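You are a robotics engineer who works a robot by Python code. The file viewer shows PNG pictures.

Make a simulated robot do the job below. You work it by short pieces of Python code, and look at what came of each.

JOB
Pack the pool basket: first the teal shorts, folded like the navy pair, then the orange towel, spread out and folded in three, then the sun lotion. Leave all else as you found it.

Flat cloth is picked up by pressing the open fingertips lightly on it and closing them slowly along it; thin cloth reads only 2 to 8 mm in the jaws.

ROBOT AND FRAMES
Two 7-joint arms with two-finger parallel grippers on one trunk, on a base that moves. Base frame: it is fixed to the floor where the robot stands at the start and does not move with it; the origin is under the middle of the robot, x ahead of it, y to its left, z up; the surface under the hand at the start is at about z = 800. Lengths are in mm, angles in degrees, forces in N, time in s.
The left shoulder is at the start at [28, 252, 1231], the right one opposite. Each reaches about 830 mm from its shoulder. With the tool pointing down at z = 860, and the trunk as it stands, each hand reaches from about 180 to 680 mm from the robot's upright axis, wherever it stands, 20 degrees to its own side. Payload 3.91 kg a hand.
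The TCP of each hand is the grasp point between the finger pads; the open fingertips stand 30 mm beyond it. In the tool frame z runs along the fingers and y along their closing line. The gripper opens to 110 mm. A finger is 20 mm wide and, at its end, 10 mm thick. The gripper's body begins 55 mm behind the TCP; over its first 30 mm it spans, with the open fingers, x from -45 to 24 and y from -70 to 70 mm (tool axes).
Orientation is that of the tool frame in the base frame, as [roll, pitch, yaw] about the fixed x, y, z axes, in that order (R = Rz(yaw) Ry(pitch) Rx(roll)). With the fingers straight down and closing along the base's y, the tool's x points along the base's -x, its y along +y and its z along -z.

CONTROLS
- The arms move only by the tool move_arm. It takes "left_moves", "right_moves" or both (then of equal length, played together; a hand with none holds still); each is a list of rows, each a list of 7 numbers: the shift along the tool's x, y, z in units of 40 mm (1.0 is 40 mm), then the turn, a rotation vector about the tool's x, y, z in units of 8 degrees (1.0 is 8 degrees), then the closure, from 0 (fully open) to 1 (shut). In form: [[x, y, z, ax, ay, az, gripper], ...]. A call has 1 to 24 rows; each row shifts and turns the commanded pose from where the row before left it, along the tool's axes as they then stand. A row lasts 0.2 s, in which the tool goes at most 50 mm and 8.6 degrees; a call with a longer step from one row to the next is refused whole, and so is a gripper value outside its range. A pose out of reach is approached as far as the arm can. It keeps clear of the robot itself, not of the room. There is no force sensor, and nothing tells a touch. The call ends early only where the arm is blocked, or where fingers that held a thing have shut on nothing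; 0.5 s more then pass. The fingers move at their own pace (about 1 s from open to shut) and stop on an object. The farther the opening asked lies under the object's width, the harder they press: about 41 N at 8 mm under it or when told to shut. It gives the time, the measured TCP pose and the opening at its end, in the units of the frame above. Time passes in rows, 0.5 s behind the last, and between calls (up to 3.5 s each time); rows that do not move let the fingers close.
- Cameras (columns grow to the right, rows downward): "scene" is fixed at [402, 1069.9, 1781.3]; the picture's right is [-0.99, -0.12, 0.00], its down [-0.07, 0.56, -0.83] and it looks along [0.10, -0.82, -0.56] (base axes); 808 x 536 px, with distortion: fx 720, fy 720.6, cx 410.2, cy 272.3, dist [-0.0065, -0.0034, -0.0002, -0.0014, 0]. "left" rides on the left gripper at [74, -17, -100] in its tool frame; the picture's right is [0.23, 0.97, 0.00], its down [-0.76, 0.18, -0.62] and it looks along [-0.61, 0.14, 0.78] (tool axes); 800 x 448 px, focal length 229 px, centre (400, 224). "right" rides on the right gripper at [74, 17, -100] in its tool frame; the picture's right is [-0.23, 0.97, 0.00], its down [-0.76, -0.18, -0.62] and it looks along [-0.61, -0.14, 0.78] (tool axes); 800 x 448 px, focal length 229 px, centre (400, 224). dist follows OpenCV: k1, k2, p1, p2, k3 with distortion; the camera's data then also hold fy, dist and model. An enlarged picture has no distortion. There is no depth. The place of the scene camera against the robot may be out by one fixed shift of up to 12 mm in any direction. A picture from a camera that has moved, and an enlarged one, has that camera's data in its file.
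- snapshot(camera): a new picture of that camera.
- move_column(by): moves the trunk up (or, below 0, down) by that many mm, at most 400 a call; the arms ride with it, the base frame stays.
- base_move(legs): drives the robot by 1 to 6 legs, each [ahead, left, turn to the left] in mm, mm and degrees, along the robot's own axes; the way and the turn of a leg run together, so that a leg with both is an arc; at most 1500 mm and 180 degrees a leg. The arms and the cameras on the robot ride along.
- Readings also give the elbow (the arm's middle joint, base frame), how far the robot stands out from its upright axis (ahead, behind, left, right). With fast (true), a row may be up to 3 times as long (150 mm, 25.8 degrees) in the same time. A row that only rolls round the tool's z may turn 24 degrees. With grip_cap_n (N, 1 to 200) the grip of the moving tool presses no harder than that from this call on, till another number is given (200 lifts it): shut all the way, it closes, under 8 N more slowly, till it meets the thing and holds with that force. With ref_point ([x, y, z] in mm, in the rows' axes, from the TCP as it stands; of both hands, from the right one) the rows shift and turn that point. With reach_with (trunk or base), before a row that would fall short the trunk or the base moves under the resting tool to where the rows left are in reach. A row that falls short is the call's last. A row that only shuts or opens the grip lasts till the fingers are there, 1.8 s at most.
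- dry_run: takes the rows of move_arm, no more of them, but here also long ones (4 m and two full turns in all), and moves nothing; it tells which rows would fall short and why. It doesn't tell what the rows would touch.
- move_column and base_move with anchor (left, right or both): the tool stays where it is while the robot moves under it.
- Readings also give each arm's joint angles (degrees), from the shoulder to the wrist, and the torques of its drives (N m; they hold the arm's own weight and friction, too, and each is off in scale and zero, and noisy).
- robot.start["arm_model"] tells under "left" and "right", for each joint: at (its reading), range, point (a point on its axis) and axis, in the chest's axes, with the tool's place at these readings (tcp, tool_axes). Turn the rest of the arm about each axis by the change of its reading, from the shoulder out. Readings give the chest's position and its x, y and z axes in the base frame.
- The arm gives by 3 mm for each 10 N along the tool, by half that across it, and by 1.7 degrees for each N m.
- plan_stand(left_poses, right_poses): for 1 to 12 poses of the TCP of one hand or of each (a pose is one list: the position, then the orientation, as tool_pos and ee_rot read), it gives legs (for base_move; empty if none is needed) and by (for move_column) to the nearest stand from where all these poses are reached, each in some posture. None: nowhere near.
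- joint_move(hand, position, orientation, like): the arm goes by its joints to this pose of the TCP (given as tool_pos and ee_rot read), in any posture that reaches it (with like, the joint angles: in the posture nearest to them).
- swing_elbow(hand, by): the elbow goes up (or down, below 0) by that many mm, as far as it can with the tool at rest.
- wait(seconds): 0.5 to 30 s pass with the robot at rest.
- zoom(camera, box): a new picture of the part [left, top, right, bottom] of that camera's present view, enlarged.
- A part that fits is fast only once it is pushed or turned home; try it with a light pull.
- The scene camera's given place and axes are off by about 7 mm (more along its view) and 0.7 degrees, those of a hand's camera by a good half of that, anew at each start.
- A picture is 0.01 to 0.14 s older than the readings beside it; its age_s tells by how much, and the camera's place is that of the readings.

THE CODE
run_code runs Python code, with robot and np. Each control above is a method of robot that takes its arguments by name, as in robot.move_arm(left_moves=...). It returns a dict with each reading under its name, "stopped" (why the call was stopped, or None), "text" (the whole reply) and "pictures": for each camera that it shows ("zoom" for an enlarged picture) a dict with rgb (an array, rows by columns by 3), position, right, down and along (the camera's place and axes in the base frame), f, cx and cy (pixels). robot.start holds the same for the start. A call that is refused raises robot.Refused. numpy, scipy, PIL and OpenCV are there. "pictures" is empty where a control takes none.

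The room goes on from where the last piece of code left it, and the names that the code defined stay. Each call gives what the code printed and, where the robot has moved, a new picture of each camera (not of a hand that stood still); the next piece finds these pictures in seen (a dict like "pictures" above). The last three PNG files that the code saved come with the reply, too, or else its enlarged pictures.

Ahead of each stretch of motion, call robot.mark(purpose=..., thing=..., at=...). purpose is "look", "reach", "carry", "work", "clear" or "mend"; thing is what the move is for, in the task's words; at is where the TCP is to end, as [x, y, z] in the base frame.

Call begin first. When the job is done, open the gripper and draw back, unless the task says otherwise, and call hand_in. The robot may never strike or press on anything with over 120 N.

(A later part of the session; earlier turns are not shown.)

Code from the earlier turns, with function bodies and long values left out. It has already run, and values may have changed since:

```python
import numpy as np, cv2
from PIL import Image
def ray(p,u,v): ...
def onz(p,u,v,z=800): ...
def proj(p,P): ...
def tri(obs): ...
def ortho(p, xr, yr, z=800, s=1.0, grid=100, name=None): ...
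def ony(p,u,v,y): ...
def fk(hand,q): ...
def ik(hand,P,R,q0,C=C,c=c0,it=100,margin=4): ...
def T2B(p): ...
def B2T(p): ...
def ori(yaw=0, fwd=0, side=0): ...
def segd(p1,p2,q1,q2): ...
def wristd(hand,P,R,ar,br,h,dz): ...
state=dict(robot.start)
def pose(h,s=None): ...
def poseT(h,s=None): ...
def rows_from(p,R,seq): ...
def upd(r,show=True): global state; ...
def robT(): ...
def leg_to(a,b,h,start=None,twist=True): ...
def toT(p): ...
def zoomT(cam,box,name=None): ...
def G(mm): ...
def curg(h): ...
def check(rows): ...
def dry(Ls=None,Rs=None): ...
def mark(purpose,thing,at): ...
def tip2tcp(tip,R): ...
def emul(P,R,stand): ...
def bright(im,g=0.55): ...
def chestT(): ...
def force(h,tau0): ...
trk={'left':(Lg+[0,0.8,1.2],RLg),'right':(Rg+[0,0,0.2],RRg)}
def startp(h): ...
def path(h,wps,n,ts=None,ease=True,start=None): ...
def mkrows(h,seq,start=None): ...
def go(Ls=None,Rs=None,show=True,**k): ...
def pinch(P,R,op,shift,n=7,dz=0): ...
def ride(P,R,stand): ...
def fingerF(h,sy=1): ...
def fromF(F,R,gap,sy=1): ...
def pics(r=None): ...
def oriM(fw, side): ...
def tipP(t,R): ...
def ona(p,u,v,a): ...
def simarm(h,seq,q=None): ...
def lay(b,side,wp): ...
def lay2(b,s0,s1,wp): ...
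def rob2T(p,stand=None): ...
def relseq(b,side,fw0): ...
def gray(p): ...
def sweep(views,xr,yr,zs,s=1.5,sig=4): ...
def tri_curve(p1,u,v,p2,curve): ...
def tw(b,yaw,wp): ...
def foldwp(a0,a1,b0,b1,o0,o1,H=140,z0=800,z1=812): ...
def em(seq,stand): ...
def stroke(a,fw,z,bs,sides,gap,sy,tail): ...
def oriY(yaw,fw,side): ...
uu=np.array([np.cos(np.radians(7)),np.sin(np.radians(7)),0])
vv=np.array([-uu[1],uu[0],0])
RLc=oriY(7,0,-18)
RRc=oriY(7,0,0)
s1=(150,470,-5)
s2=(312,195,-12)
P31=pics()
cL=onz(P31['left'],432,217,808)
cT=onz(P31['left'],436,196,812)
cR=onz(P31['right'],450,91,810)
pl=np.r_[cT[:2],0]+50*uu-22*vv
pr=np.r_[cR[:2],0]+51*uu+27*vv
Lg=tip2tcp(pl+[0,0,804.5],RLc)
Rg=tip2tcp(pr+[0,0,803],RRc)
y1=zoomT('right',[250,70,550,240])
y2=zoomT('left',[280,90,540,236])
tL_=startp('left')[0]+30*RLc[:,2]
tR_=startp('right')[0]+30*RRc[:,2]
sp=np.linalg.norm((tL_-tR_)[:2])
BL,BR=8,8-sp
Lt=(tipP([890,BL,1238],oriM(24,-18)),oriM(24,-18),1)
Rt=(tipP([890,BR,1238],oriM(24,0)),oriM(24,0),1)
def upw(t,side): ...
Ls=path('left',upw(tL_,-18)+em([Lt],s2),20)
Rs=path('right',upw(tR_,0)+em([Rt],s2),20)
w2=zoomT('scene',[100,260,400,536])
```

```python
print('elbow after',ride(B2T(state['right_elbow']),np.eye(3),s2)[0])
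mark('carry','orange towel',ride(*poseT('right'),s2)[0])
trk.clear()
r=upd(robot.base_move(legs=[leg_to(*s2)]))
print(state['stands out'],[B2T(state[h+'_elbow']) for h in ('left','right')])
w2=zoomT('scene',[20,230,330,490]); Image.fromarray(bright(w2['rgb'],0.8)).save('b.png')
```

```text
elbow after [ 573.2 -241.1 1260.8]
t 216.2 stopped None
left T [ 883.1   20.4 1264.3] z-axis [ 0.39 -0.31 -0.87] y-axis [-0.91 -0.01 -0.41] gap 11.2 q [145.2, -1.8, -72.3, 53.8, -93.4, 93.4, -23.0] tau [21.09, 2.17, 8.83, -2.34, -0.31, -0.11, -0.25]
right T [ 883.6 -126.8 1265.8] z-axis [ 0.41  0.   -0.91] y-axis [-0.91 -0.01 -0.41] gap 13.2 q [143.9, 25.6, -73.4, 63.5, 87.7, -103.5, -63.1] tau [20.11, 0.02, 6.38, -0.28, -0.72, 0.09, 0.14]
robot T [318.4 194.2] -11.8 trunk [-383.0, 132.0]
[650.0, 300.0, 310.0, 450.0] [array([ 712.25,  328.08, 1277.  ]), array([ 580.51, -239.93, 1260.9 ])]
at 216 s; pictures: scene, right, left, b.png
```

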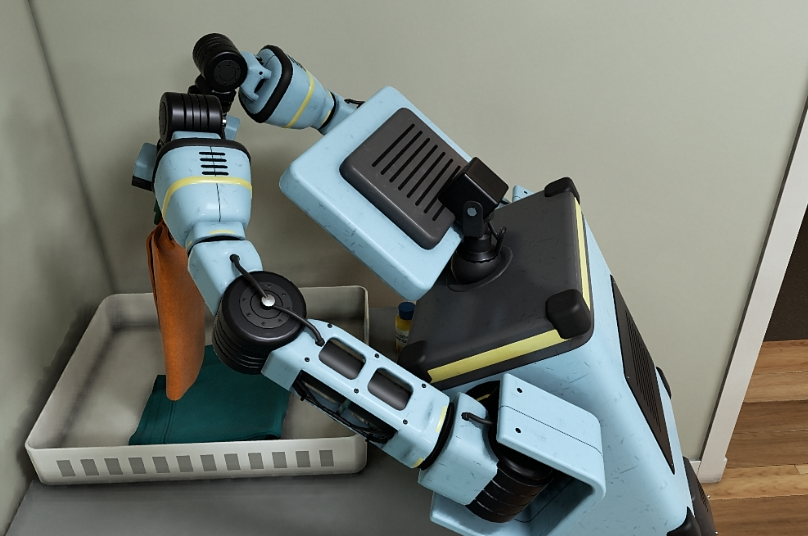

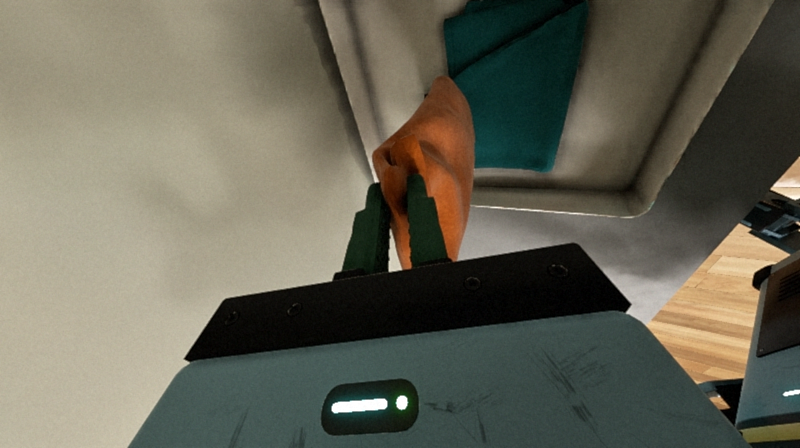

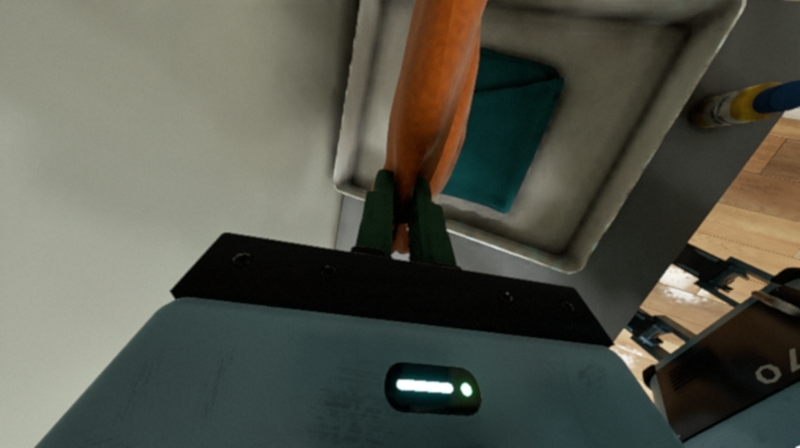

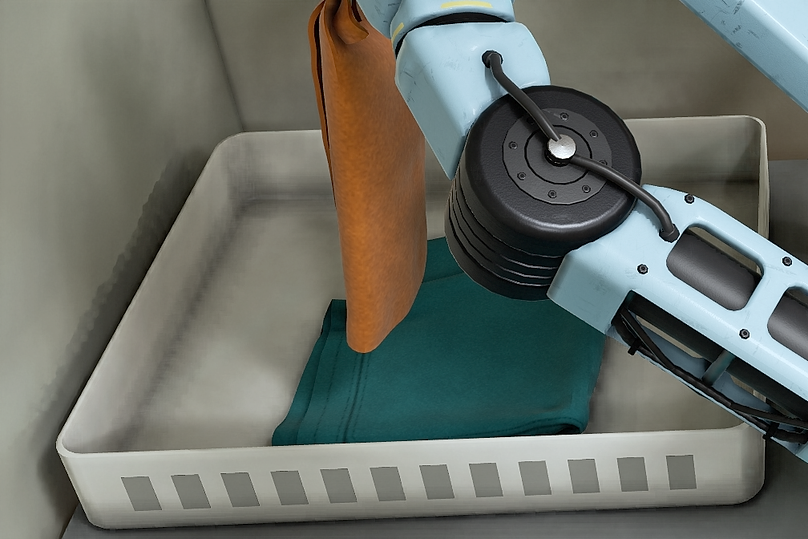

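```python
P32=pics()
print('bottom left',ony(w2,363,352,62),'bottom right',tri_curve(P32['right'],440,77,w2,[(363,352),(385,335),(405,315),(420,290),(427,250)]))
BL=0; BR=BL-138
wp=[(990,1222,36),(1075,1165,46),(1063,1110,42),(940,975,22),(830,880,-3),(762,848,-20)]
Ls=path('left',[(tipP([a,BL,z],oriM(fw,-18)),oriM(fw,-18),1) for a,z,fw in wp[:2]],8)
Rs=path('right',[(tipP([a,BR,z],oriM(fw,0)),oriM(fw,0),1) for a,z,fw in wp[:2]],8)
Ls2=path('left',[(tipP([a,BL,z],oriM(fw,-18)),oriM(fw,-18),1) for a,z,fw in wp[2:]],16,start=Ls[-1])
Rs2=path('right',[(tipP([a,BR,z],oriM(fw,0)),oriM(fw,0),1) for a,z,fw in wp[2:]],16,start=Rs[-1])
dry(Ls+Ls2,Rs+Rs2)
for h,s in (('left',Ls+Ls2),('right',Rs+Rs2)):
    for q,e,el in simarm(h,s)[3::4]: print(h,q.round(),round(e,1),el.round())
```

```text
bottom left [940.78  62.   890.98] bottom right (array([1016., -114.,  723.]), 4.8)
{'left_moves': (np.float64(35.3), np.float64(6.1)), 'right_moves': (np.float64(35.1), np.float64(6.1))} every row is in reach
left [ 143.   -8.  -77.   37. -102.   80.  -38.] 0.0 [ 707.  296. 1258.]
left [ 135.  -11.  -82.   26. -108.   63.  -45.] 0.5 [ 714.  274. 1218.]
left [ 129.   -3.  -84.   44. -109.   66.  -34.] 0.0 [ 741.  312. 1183.]
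left [ 122.    4.  -85.   68. -107.   73.  -17.] 0.0 [ 759.  355. 1141.]
left [111.   6. -83.  75. -96.  76. -11.] 0.0 [ 760.  364. 1082.]
left [103.   6. -81.  76. -84.  79.  -8.] 0.5 [ 751.  365. 1034.]
right [140.  20. -75.  50.  79. -86. -71.] 0.0 [ 606. -211. 1244.]
right [132.  14. -76.  40.  74. -67. -75.] 0.4 [ 632. -184. 1206.]
right [126.  20. -78.  53.  74. -70. -68.] 0.0 [ 626. -217. 1170.]
right [120.  32. -81.  77.  77. -80. -57.] 0.0 [ 591. -277. 1133.]
right [114.  36. -85.  83.  86. -92. -54.] 0.0 [ 578. -292. 1101.]
right [ 110.   37.  -88.   84.   96. -102.  -53.] 0.0 [ 573. -295. 1078.]
at 219 s; pictures: scene
```

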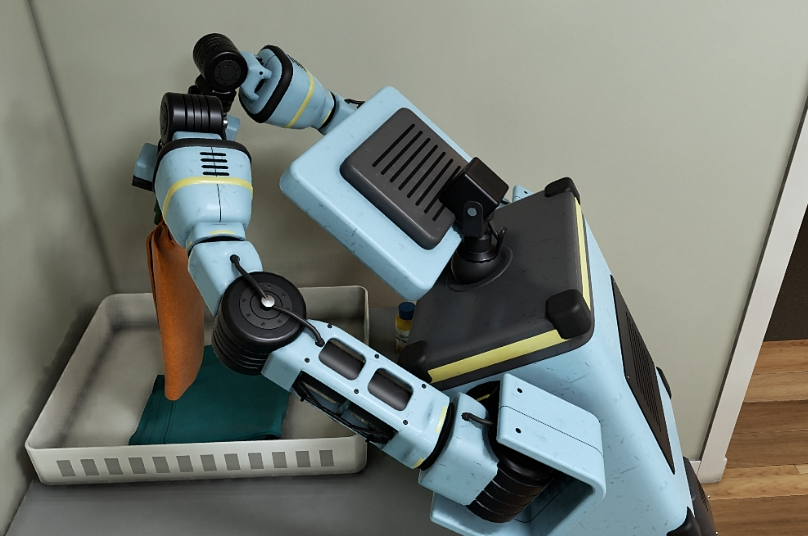

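```python
wp=[(985,1228,35),(1055,1175,43)]
Ls=path('left',[(tipP([a,BL,z],oriM(fw,-18)),oriM(fw,-18),1) for a,z,fw in wp],8)
Rs=path('right',[(tipP([a,BR,z],oriM(fw,0)),oriM(fw,0),1) for a,z,fw in wp],8)
mark('carry','orange towel',Rs[-1][0])
r=go(Ls,Rs)
w2=zoomT('scene',[20,230,330,490]); Image.fromarray(bright(w2['rgb'],0.8)).save('b.png')
```

```text
t 220.8 stopped None
left T [1035.3    7.6 1195.3] z-axis [ 0.64 -0.31 -0.7 ] y-axis [-0.73  0.   -0.68] gap 10.9 q [137.0, -9.3, -81.0, 30.3, -106.3, 67.9, -43.2] tau [24.7, 2.54, 5.5, -2.3, -0.61, -0.6, -0.13]
right T [1035.6 -139.2 1196.1] z-axis [ 0.68  0.   -0.73] y-axis [-0.73 -0.   -0.68] gap 13.2 q [134.1, 15.5, -76.0, 42.5, 75.6, -72.3, -74.3] tau [24.55, 0.91, 5.15, -0.25, -0.53, 0.71, -0.15]
robot T [318.6 193.9] -11.8 trunk [-383.0, 132.0]
left err [-0.2 -1.7 -0.6] 0.4
right err [ 1.  -1.2 -0.8] 0.4
at 221 s; pictures: scene, right, left, b.png
```

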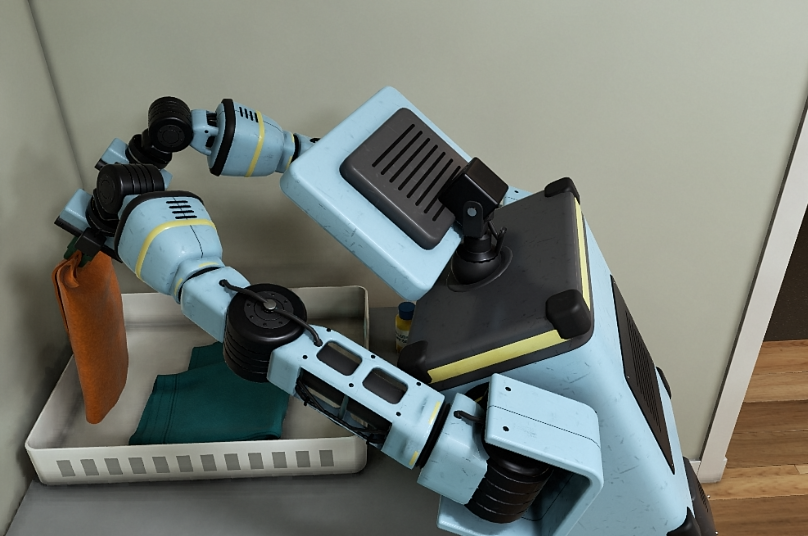

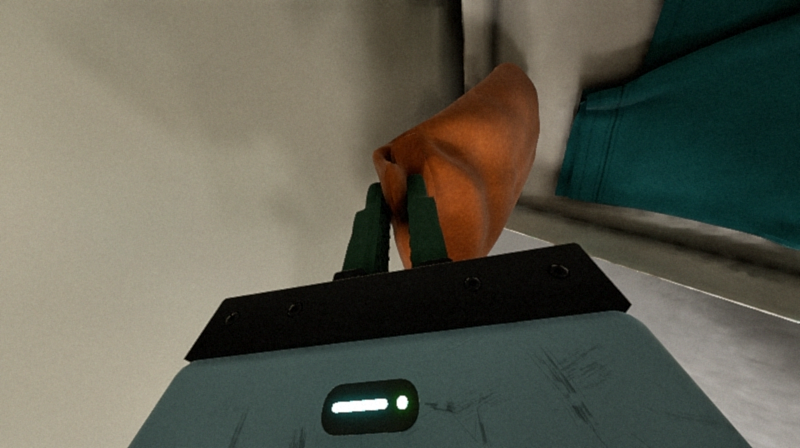

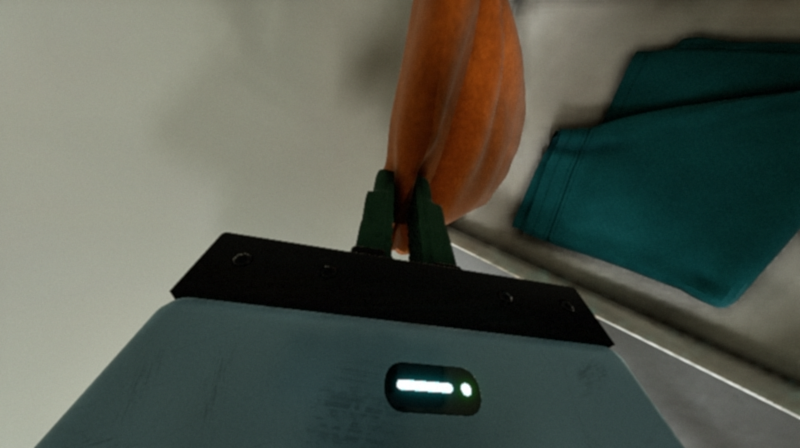

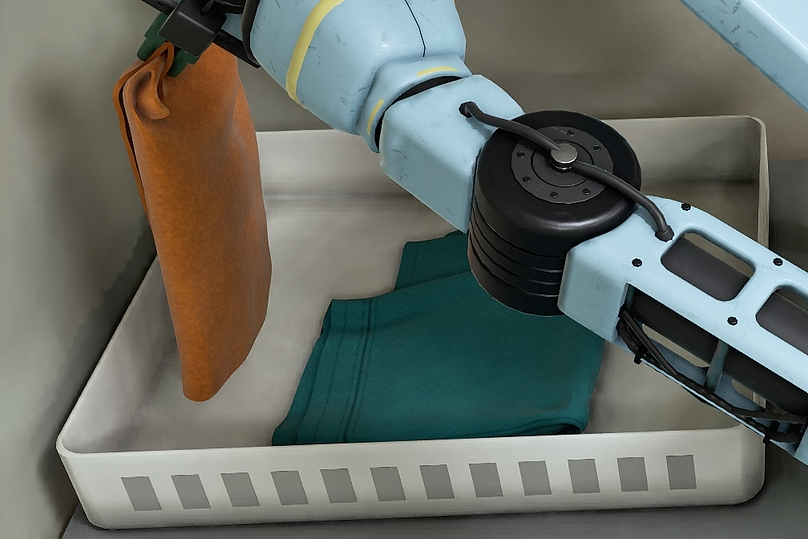

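```python
print('bottom left',ony(w2,200,402,52))
wp=[(1036,1125,39),(925,985,20),(822,888,-3),(760,850,-18)]
Ls=path('left',[(tipP([a,BL,z],oriM(fw,-18)),oriM(fw,-18),1) for a,z,fw in wp],17)
Rs=path('right',[(tipP([a,BR,z],oriM(fw,0)),oriM(fw,0),1) for a,z,fw in wp],17)
dry(Ls,Rs)
mark('carry','orange towel',Rs[-1][0])
r=go(Ls,Rs)
print(state['stands out'],[B2T(state[h+'_elbow']) for h in ('left','right')])
w2=zoomT('scene',[20,250,380,490]); Image.fromarray(bright(w2['rgb'],0.8)).save('b.png')
```

```text
bottom left [1093.88   52.    828.69]
{'left_moves': (np.float64(31.4), np.float64(5.4)), 'right_moves': (np.float64(31.3), np.float64(5.4))} every row is in reach
t 228.8 stopped None
left T [769.8   8.1 878. ] z-axis [-0.28 -0.31 -0.91] y-axis [-0.96  0.    0.3 ] gap 10.4 q [103.7, 6.5, -81.6, 78.7, -86.3, 77.5, -6.5] tau [20.76, -2.15, 11.18, 0.06, 0.56, 0.49, -0.1]
right T [ 770.2 -138.9  878.9] z-axis [-0.31 -0.   -0.95] y-axis [-0.95  0.    0.31] gap 11.5 q [110.1, 38.1, -87.9, 87.4, 94.6, -100.9, -51.5] tau [17.96, 1.81, 7.77, 1.11, 0.07, -0.57, 0.0]
robot T [318.6 193.9] -11.8 trunk [-383.0, 132.0]
left err [ 0.9 -1.2  0.9] 0.8
right err [ 0.9 -0.9  0.4] 0.3
[630.0, 300.0, 330.0, 500.0] [array([ 753.3 ,  367.91, 1039.  ]), array([ 566.98, -302.67, 1080.1 ])]
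at 229 s; pictures: scene, right, left, b.png
```

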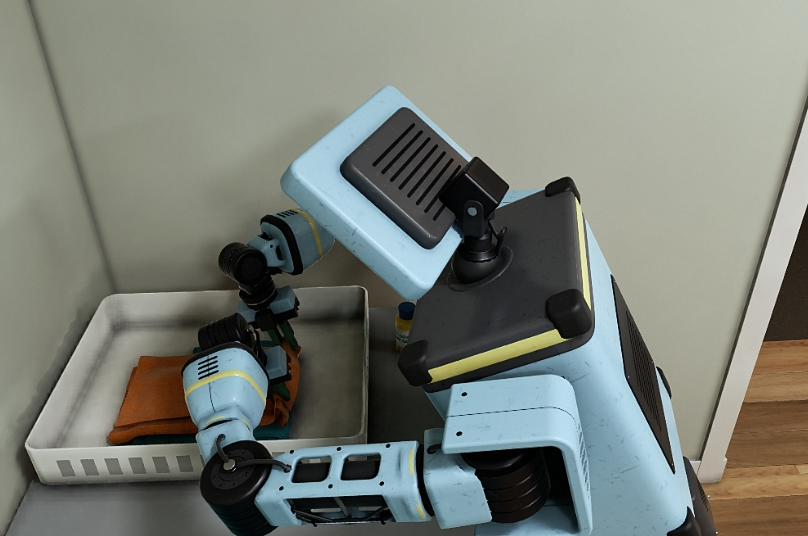

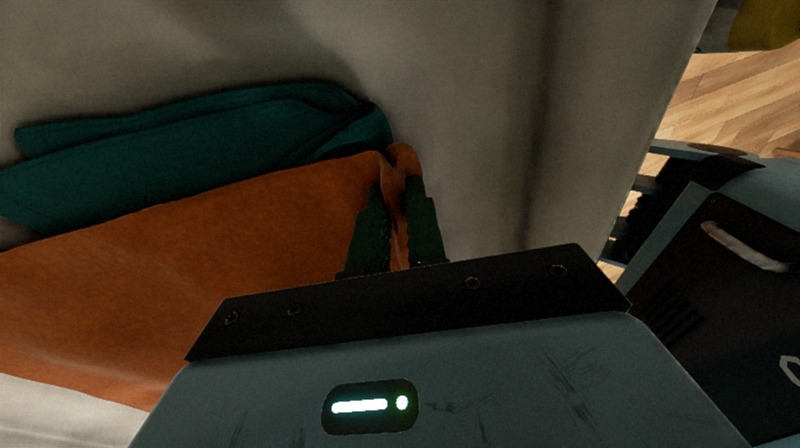

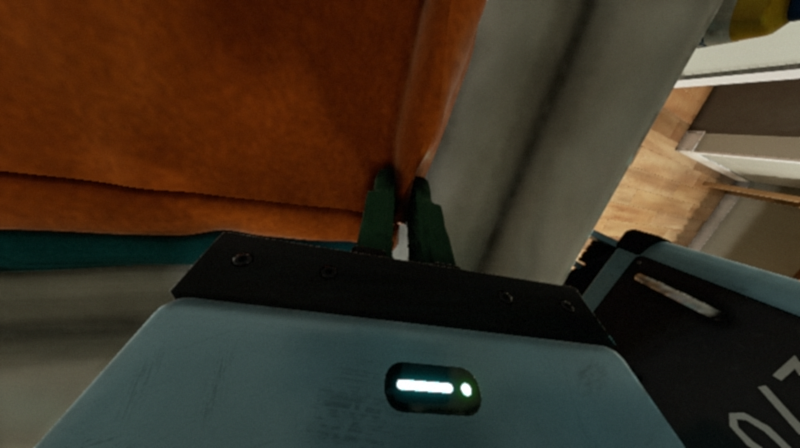

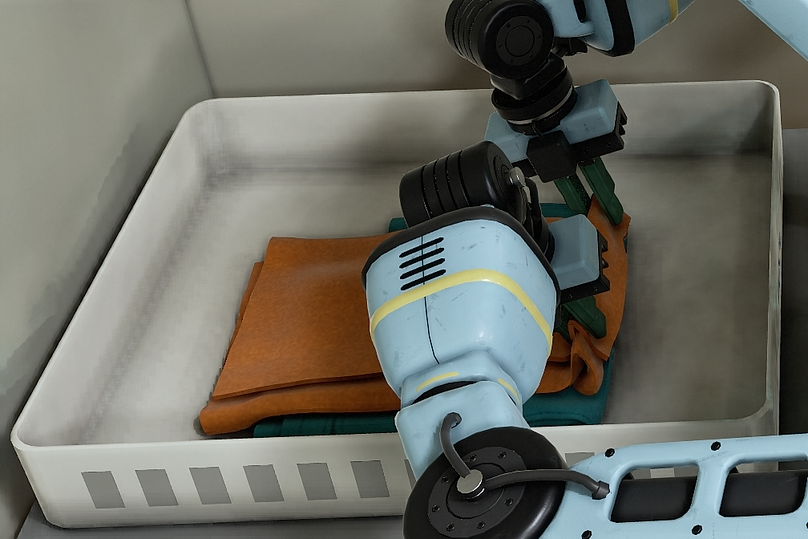

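```python
print(poseT('left'),poseT('right'),robT())
print(state.keys())
```

```text
(array([769.76,   8.09, 878.  ]), array([[ 0.09, -0.96, -0.28],
       [-0.95,  0.  , -0.31],
       [ 0.3 ,  0.3 , -0.91]])) (array([ 770.16, -138.85,  878.9 ]), array([[-0.  , -0.95, -0.31],
       [-1.  ,  0.  , -0.  ],
       [ 0.  ,  0.31, -0.95]])) (np.float64(318.64115669967697), np.float64(193.86075739326904), np.float64(-11.8))
dict_keys(['stopped', 'text', 'time_s', 'left_tool_pos', 'left_ee_rot', 'left_finger_gap', 'left_joint angles', 'left_joint torques', 'left_elbow', 'right_tool_pos', 'right_ee_rot', 'right_finger_gap', 'right_joint angles', 'right_joint torques', 'right_elbow', 'trunk travel left (down, up)', 'robot x, y, heading', 'stands out', 'chest position', 'chest axes', 'pictures', 'arm_model', "left joints allow a turn about the tool's z of", "right joints allow a turn about the tool's z of", 'right hand out of reach, approached as far as the arm can', 'left hand out of reach, approached as far as the arm can'])
at 229 s; pictures: none, as the robot has not moved
```

```python
from PIL import Image
for c in ['scene','left','right']:
    r=robot.snapshot(camera=c)
    Image.fromarray(r['pictures'][c]['rgb']).save(f'/tmp/s_{c}.png')
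print(r['text'])
```

```text
taken
at 229 s; pictures: s_scene.png, s_left.png, s_right.png
```

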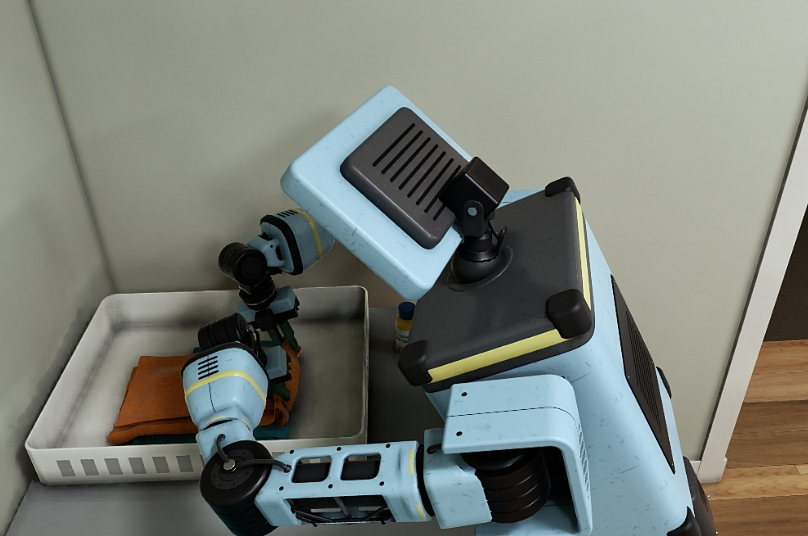

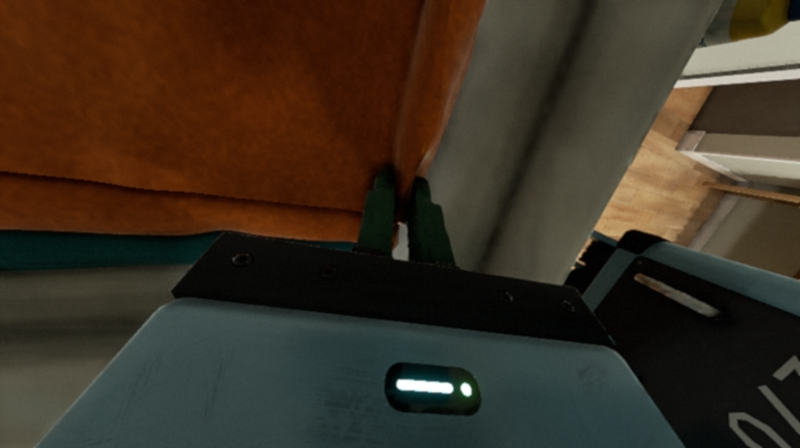

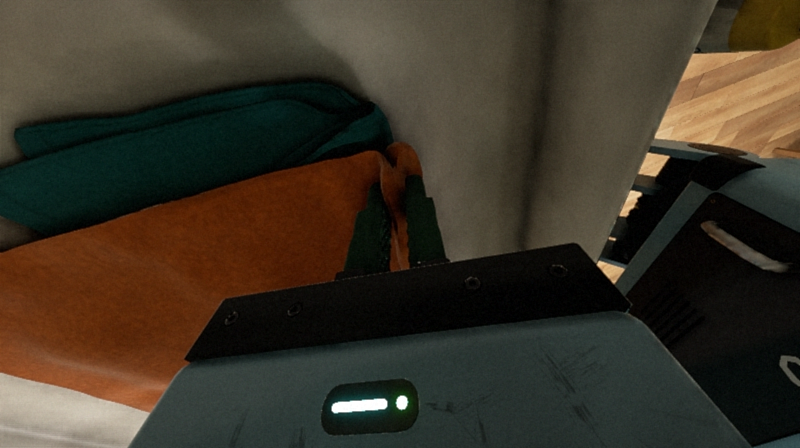

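```python
z=zoomT('scene',[180,290,340,450],'/tmp/z1.png')
z2=zoomT('left',[330,60,530,260],'/tmp/z2.png')
z3=zoomT('right',[310,100,490,280],'/tmp/z3.png')
```

```text
at 229 s; pictures: z1.png, z2.png, z3.png
```

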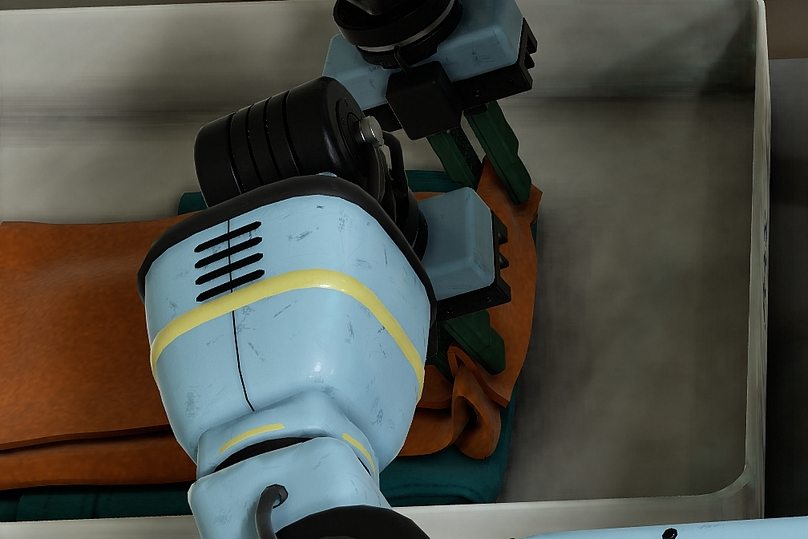

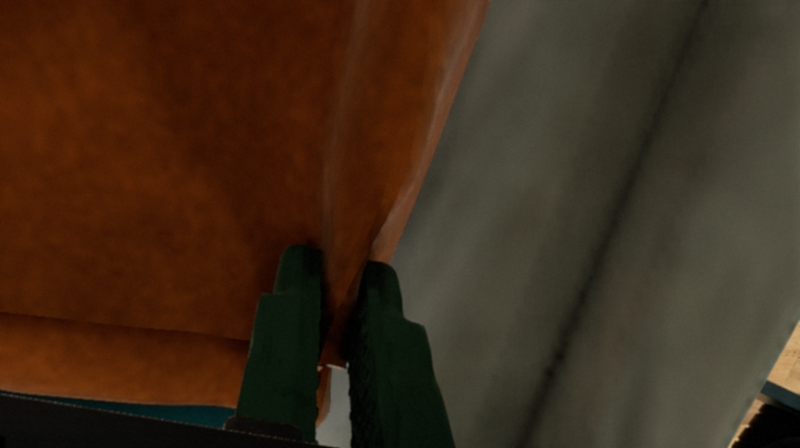

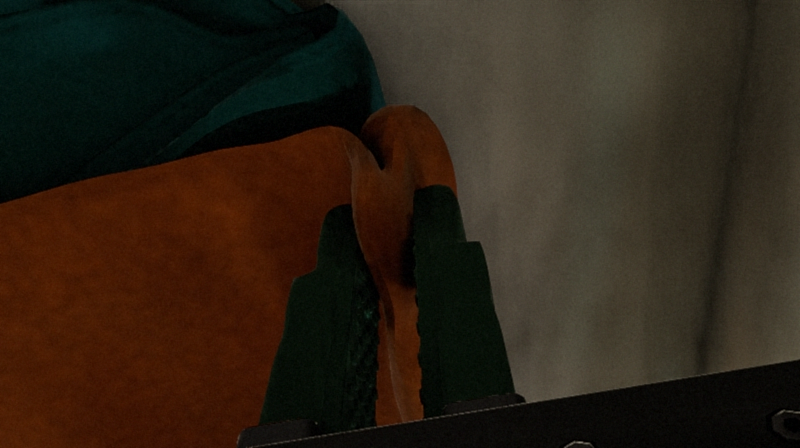

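```python
print(z['position'],z2['position'],z3['position'])
for zz in (850,835,820,805):
    print(zz,'scene',[onz(z,*p,zz).round(0)[:2].tolist() for p in [(541,192),(537,260),(527,340),(510,402),(497,450),(515,420),(500,498)]])
    print('   left',[onz(z2,*p,zz).round(0)[:2].tolist() for p in [(395,255),(440,140),(487,5)]],'right',[onz(z3,*p,zz).round(0)[:2].tolist() for p in [(455,190),(440,130),(410,106),(385,100)]])
Image.fromarray(bright(z3['rgb'])).save('/tmp/z3.png') if 0 else None
z4=zoomT('scene',[255,320,335,440],'/tmp/z4.png')
```

```text
[ 571.34  989.88 1781.3 ] [822.04 -29.96 985.  ] [ 783.48 -211.5   979.5 ]
850 scene [[737.0, -119.0], [734.0, -59.0], [735.0, 6.0], [740.0, 53.0], [744.0, 88.0], [736.0, 67.0], [739.0, 121.0]]
   left [[745.0, -14.0], [740.0, -47.0], [737.0, -81.0]] right [[744.0, -142.0], [745.0, -159.0], [751.0, -167.0], [756.0, -170.0]]
835 scene [[739.0, -137.0], [737.0, -76.0], [737.0, -10.0], [743.0, 38.0], [746.0, 73.0], [739.0, 52.0], [742.0, 107.0]]
   left [[737.0, -12.0], [731.0, -49.0], [728.0, -86.0]] right [[739.0, -134.0], [740.0, -153.0], [747.0, -162.0], [753.0, -165.0]]
820 scene [[742.0, -155.0], [740.0, -93.0], [740.0, -26.0], [745.0, 23.0], [749.0, 59.0], [741.0, 37.0], [744.0, 93.0]]
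   left [[728.0, -11.0], [722.0, -51.0], [718.0, -92.0]] right [[735.0, -126.0], [736.0, -147.0], [743.0, -156.0], [750.0, -160.0]]
805 scene [[745.0, -173.0], [742.0, -110.0], [743.0, -41.0], [748.0, 8.0], [752.0, 44.0], [744.0, 22.0], [747.0, 79.0]]
   left [[719.0, -9.0], [713.0, -53.0], [709.0, -97.0]] right [[730.0, -118.0], [731.0, -141.0], [739.0, -151.0], [747.0, -156.0]]
at 229 s; pictures: z4.png
```

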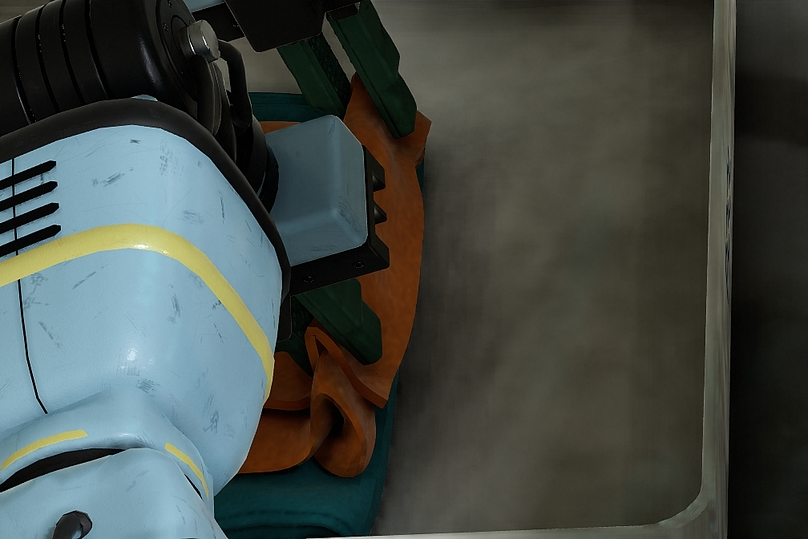

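```python
RL=oriM(-18,-18); RR=oriM(-18,0)
pl,_=startp('left'); pr,_=startp('right')
mark('carry','orange towel',pr+[-26,0,-2])
seq=[(-5,0,0),(-12,0,0),(-19,-1,16),(-26,-2,16)]
Ls=[(pl+[da,0,dz],RL,G(g)) for da,dz,g in seq]
Rs=[(pr+[da,0,dz],RR,G(g)) for da,dz,g in seq]
dry(Ls,Rs)
print([ (q.round(0),el.round(0)) for q,e,el in simarm('right',Rs)][-1])
r=go(Ls,Rs)
z4=zoomT('scene',[240,310,360,450],'/tmp/z4.png')
```

```text
{'left_moves': (np.float64(7.1), np.float64(0.0)), 'right_moves': (np.float64(7.1), np.float64(0.0))} every row is in reach
(array([ 109.,   42.,  -88.,   94.,   95., -100.,  -48.]), array([ 551., -317., 1079.]))
t 230.3 stopped None
left T [743.7   8.2 874.5] z-axis [-0.29 -0.31 -0.9 ] y-axis [-0.95 -0.    0.31] gap 15.1 q [102.8, 7.3, -82.3, 83.9, -87.3, 76.5, -1.9] tau [20.52, -2.31, 12.38, 0.37, 0.47, -0.16, -0.11]
right T [ 744.5 -139.5  876.3] z-axis [-0.31 -0.   -0.95] y-axis [-0.95  0.    0.31] gap 17.4 q [109.1, 41.7, -87.5, 94.1, 94.7, -100.6, -48.3] tau [18.9, 1.09, 7.92, 0.79, 0.13, -0.45, -0.17]
robot T [318.6 193.9] -11.8 trunk [-383.0, 132.0]
left err [ 0.9 -1.  -0.6] 0.2
right err [ 1.2 -1.5 -0.2] 0.2
at 230 s; pictures: scene, right, left, z4.png
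```

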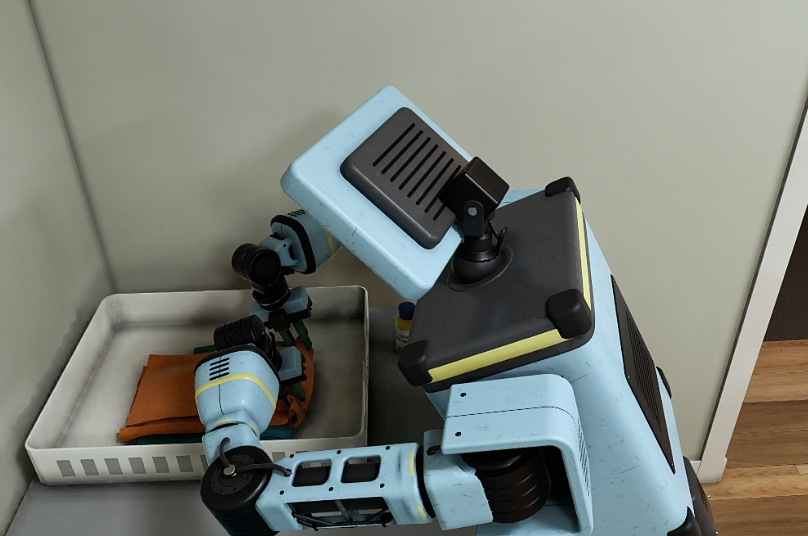

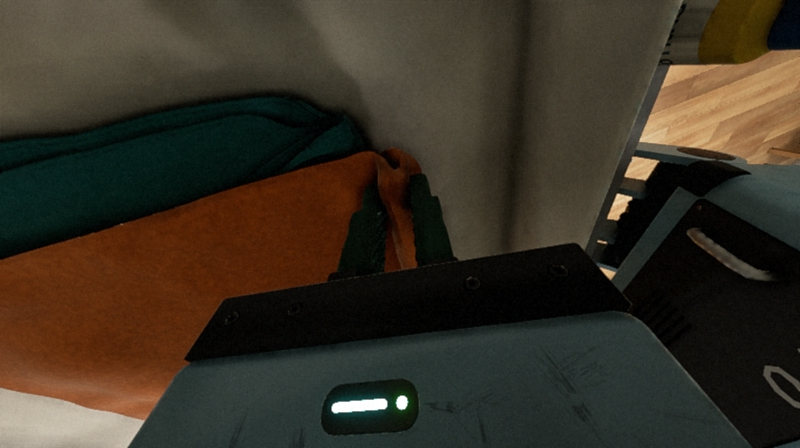

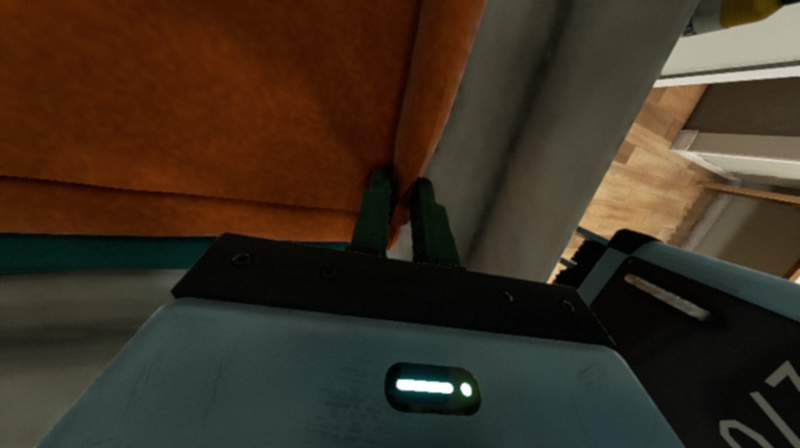

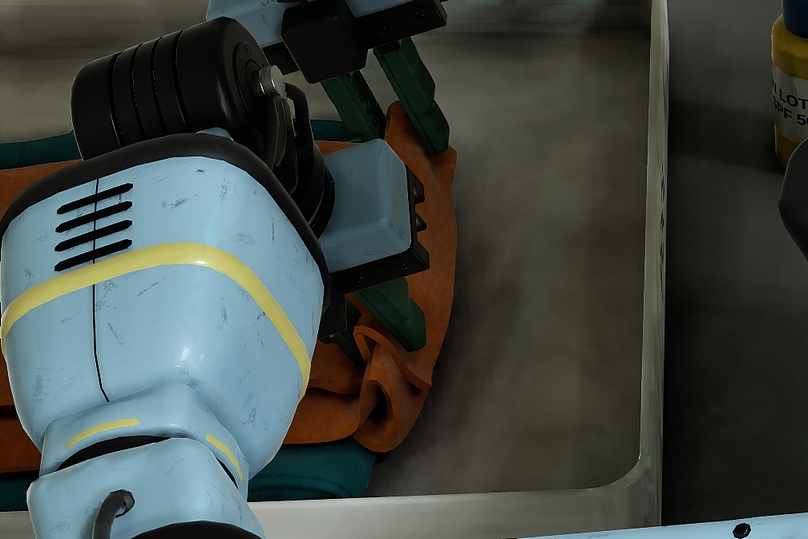

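```python
pl,_=startp('left'); pr,_=startp('right')
mark('carry','orange towel',pr+[-24,0,-3])
seq=[(-3,0,22),(-9,-1,25),(-16,-2,28),(-24,-3,28)]
Ls=[(pl+[da,0,dz],RL,G(g)) for da,dz,g in seq]
Rs=[(pr+[da,0,dz],RR,G(g)) for da,dz,g in seq]
dry(Ls,Rs)
print([ (q.round(0),el.round(0)) for q,e,el in simarm('right',Rs)][-1], B2T(state['right_elbow']))
```

```text
{'left_moves': (np.float64(8.1), np.float64(0.0)), 'right_moves': (np.float64(8.1), np.float64(0.0))} every row is in reach
(array([ 108.,   45.,  -88.,  101.,   95., -100.,  -45.]), array([ 537., -329., 1076.])) [ 551.84 -316.38 1078.  ]
at 230 s; pictures: scene
```

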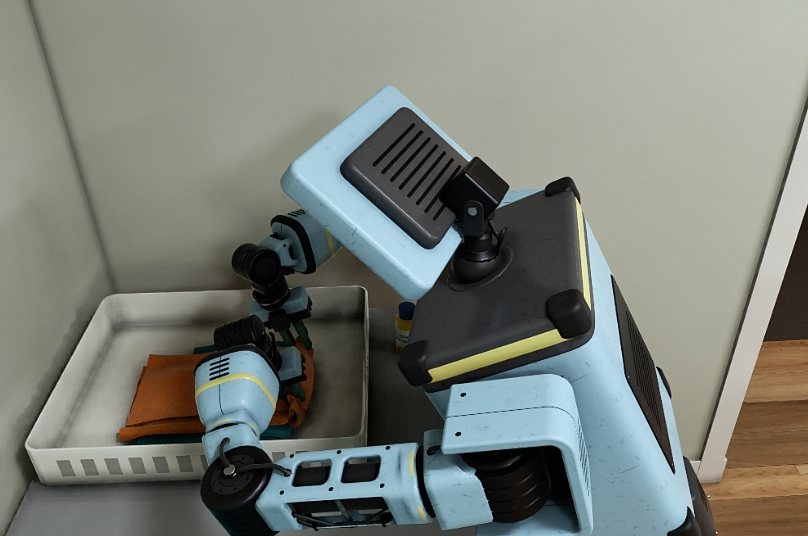

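```python
r=go(Ls,Rs)
z4=zoomT('scene',[250,310,370,450],'/tmp/z4.png')
z3=zoomT('right',[310,100,490,280],'/tmp/z3.png')
z2=zoomT('left',[330,60,530,260],'/tmp/z2.png')
```

```text
t 231.6 stopped None
left T [718.9   8.3 871.6] z-axis [-0.29 -0.31 -0.9 ] y-axis [-0.95 -0.    0.31] gap 28.3 q [102.2, 7.7, -83.2, 88.9, -89.0, 75.3, 2.6] tau [20.07, -2.0, 12.64, -0.11, 0.35, -0.24, -0.16]
right T [ 720.1 -139.   873.6] z-axis [-0.31 -0.   -0.95] y-axis [-0.95  0.    0.31] gap 28.0 q [108.1, 45.0, -87.3, 100.4, 94.5, -99.9, -45.4] tau [17.88, 1.23, 7.82, 0.92, 0.31, -0.57, -0.04]
robot T [318.6 193.9] -11.8 trunk [-383.0, 132.0]
left err [ 0.1 -1.  -0.5] 0.2
right err [ 0.8 -1.   0.1] 0.2
at 232 s; pictures: scene, right, left, z4.png, z3.png, z2.png
```

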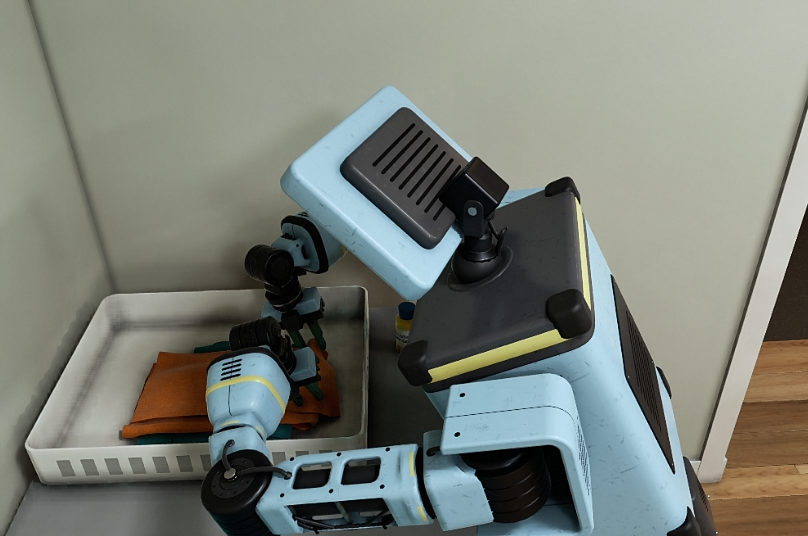

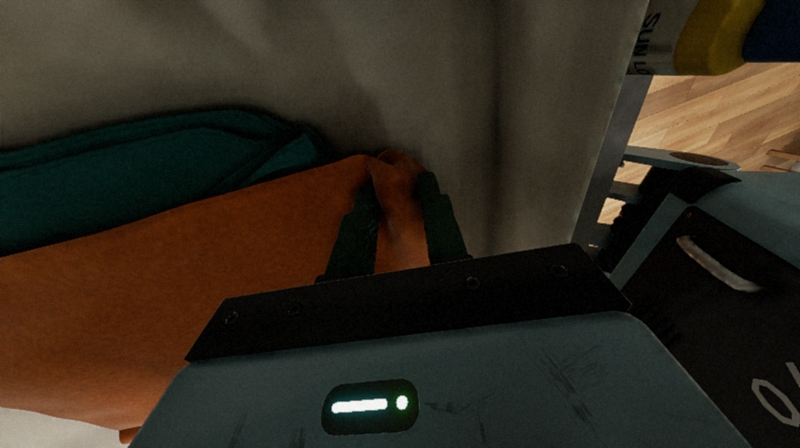

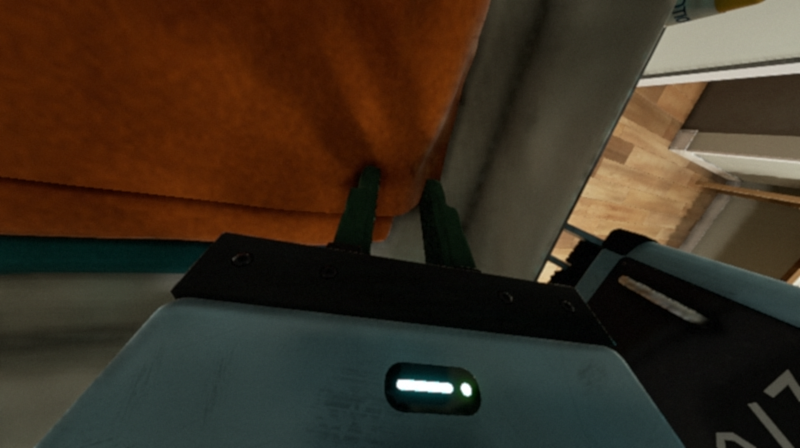

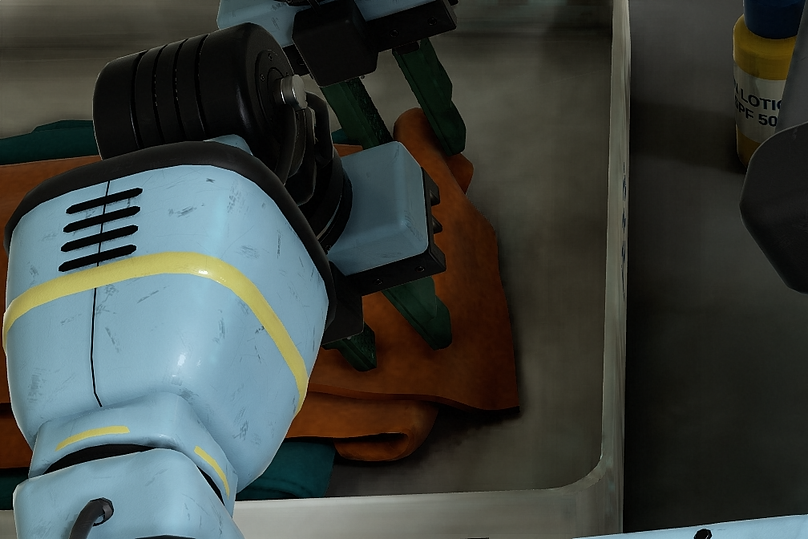

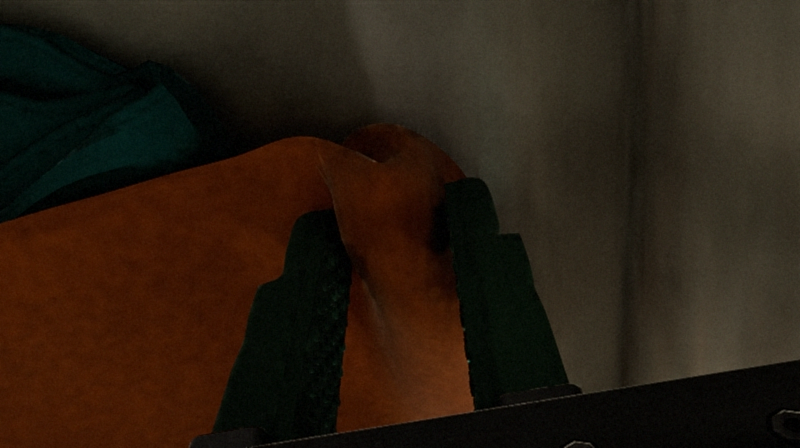

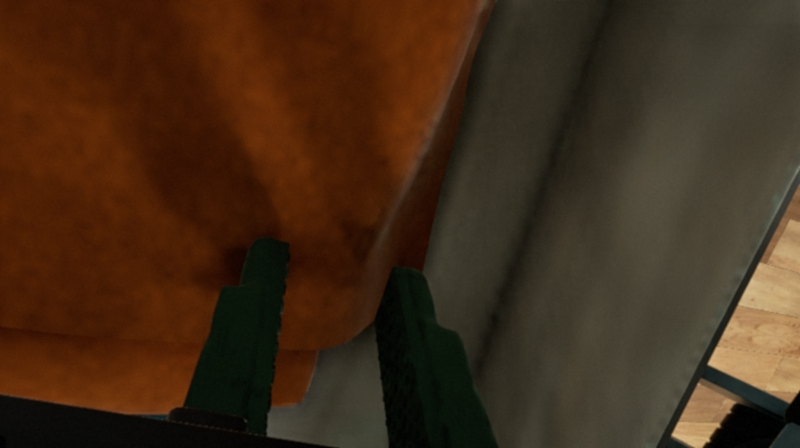

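```python
z4=zoomT('scene',[270,385,350,445])
Image.fromarray(bright(z4['rgb'])).save('/tmp/z4.png') if not isinstance(bright(z4['rgb']),Image.Image) else bright(z4['rgb']).save('/tmp/z4.png')
z5=zoomT('scene',[295,325,355,400])
b=bright(z5['rgb']); (b if isinstance(b,Image.Image) else Image.fromarray(b)).save('/tmp/z5.png')
```

```text
at 232 s; pictures: z4.png, z5.png
```

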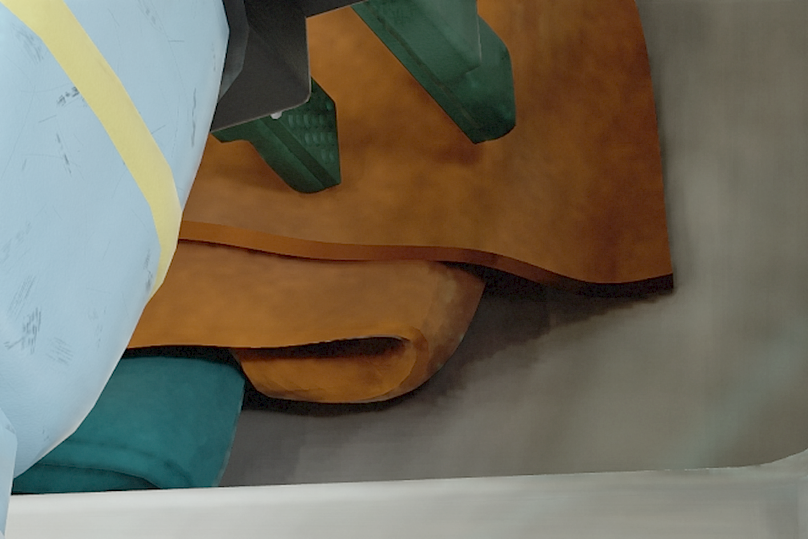

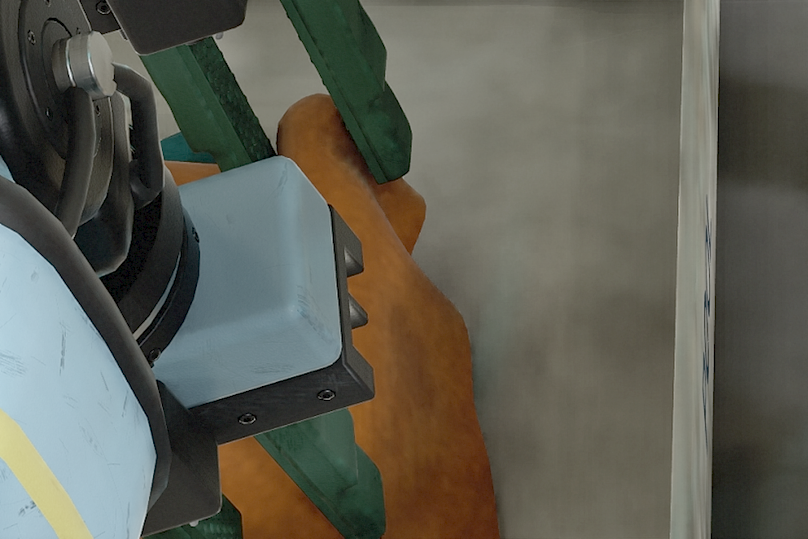

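```python
print([ (j['range']) for j in robot.start['arm_model']['left']['joints']] if 'joints' in robot.start['arm_model']['left'] else robot.start['arm_model']['left'].keys())
for zz in (808,820,835):
    print(zz,[onz(z4,*p,zz).round(0)[:2].tolist() for p in [(130,352),(300,348),(400,340),(484,280),(240,355),(260,392),(370,402),(672,285),(200,235),(450,255),(243,400),(215,485)]])
for zz in (808,820,835,860):
    print(zz,[onz(z5,*p,zz).round(0)[:2].tolist() for p in [(310,96),(425,205),(412,252),(468,320),(495,520),(165,162),(215,165)]])
S=zoomT('scene',[100,320,360,470],'/tmp/z1.png')
```

```text
dict_keys(['at', 'range', 'point', 'axis', 'slides', 'tcp', 'tool_axes'])
808 [[766.0, 48.0], [732.0, 48.0], [711.0, 47.0], [695.0, 31.0], [744.0, 49.0], [739.0, 60.0], [716.0, 64.0], [656.0, 34.0], [755.0, 15.0], [703.0, 23.0], [742.0, 62.0], [745.0, 84.0]]
820 [[764.0, 59.0], [730.0, 60.0], [710.0, 58.0], [694.0, 43.0], [741.0, 61.0], [737.0, 71.0], [714.0, 75.0], [655.0, 46.0], [753.0, 27.0], [701.0, 35.0], [740.0, 73.0], [743.0, 96.0]]
835 [[761.0, 74.0], [727.0, 74.0], [707.0, 73.0], [692.0, 57.0], [739.0, 76.0], [734.0, 86.0], [712.0, 89.0], [654.0, 61.0], [750.0, 42.0], [699.0, 50.0], [737.0, 88.0], [741.0, 110.0]]
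808 [[723.0, -196.0], [687.0, -146.0], [689.0, -126.0], [672.0, -96.0], [662.0, -17.0], [763.0, -168.0], [748.0, -166.0]]
820 [[721.0, -182.0], [685.0, -132.0], [688.0, -112.0], [671.0, -83.0], [661.0, -5.0], [760.0, -154.0], [746.0, -152.0]]
835 [[719.0, -163.0], [683.0, -114.0], [686.0, -95.0], [670.0, -66.0], [660.0, 11.0], [757.0, -136.0], [743.0, -134.0]]
860 [[715.0, -133.0], [681.0, -85.0], [683.0, -66.0], [667.0, -38.0], [657.0, 37.0], [752.0, -107.0], [739.0, -105.0]]
at 232 s; pictures: z1.png
```

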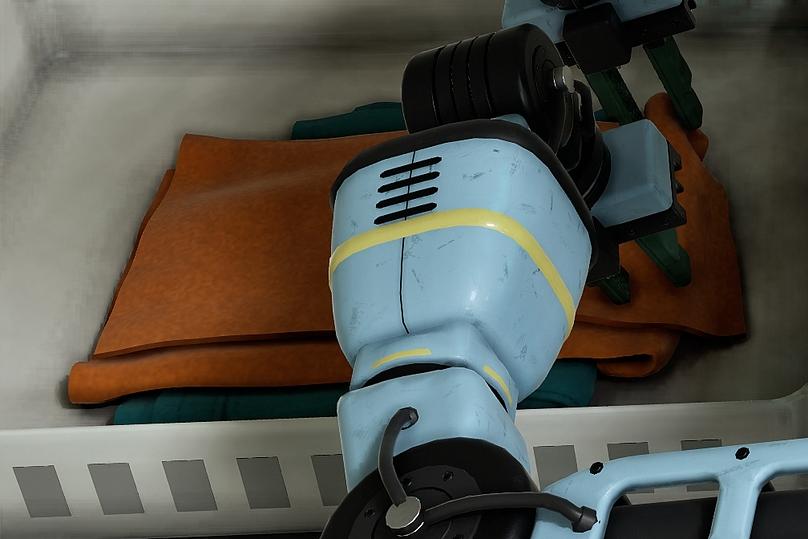

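```python
print(robot.start['arm_model']['left']['range'],robot.start['arm_model']['right']['range'])
def tipcorners(h,sy,pose=None,gap=None):
    p,R=pose or poseT(h); gap=state[h+'_finger_gap'] if gap is None else gap
    return np.array([p+R@np.array([x,sy*(gap/2+y),30]) for x,y in [(-10,0),(10,0),(10,10),(-10,10)]])
from PIL import ImageDraw
def overlay(zp,name,hands=('left','right'),off=np.zeros(3)):
    im=Image.fromarray(bright(zp['rgb'])); d=ImageDraw.Draw(im)
    for h in hands:
        for sy in (1,-1):
            q=proj(zp,tipcorners(h,sy)+off)[:,:2]; d.line([tuple(x) for x in q]+[tuple(q[0])],fill=(255,255,0),width=1)
    im.save(name)
overlay(z4,'/tmp/z4.png'); overlay(z5,'/tmp/z5.png')
for fw in (0,-15):
  for sd in (-18,):
    R=ori(0,fw,sd); P=fromF([730,28,880],R,50,sy=-1)[0]
    s=path('left',[(P,R,G(50))],14)
    o=simarm('left',s); print(fw,sd,R[:,1].round(2),P.round(0),o[-1][0].round(0),max(x[1] if np.isscalar(x[1]) else np.max(x[1]) for x in o),o[-1][2].round(0))
```

```text
[[-66.0, 170.0], [-23.0, 147.0], [-147.0, 147.0], [2.0, 144.0], [-164.0, 164.0], [-115.0, 115.0], [-172.0, 172.0]] [[-66.0, 170.0], [-23.0, 147.0], [-147.0, 147.0], [2.0, 144.0], [-164.0, 164.0], [-115.0, 115.0], [-172.0, 172.0]]
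0 -18 [ 0.    0.95 -0.31] [730.  66. 899.] [ 110.   18.  -88.  108. -101.   74.  -77.] 0.39215955889845117 [ 765.  431. 1075.]
-15 -18 [ 0.    0.95 -0.31] [738.  65. 898.] [104.  17. -81.  98. -88.  79. -93.] 0.13329304904561745 [ 760.  428. 1043.]
at 232 s; pictures: z4.png, z5.png
```

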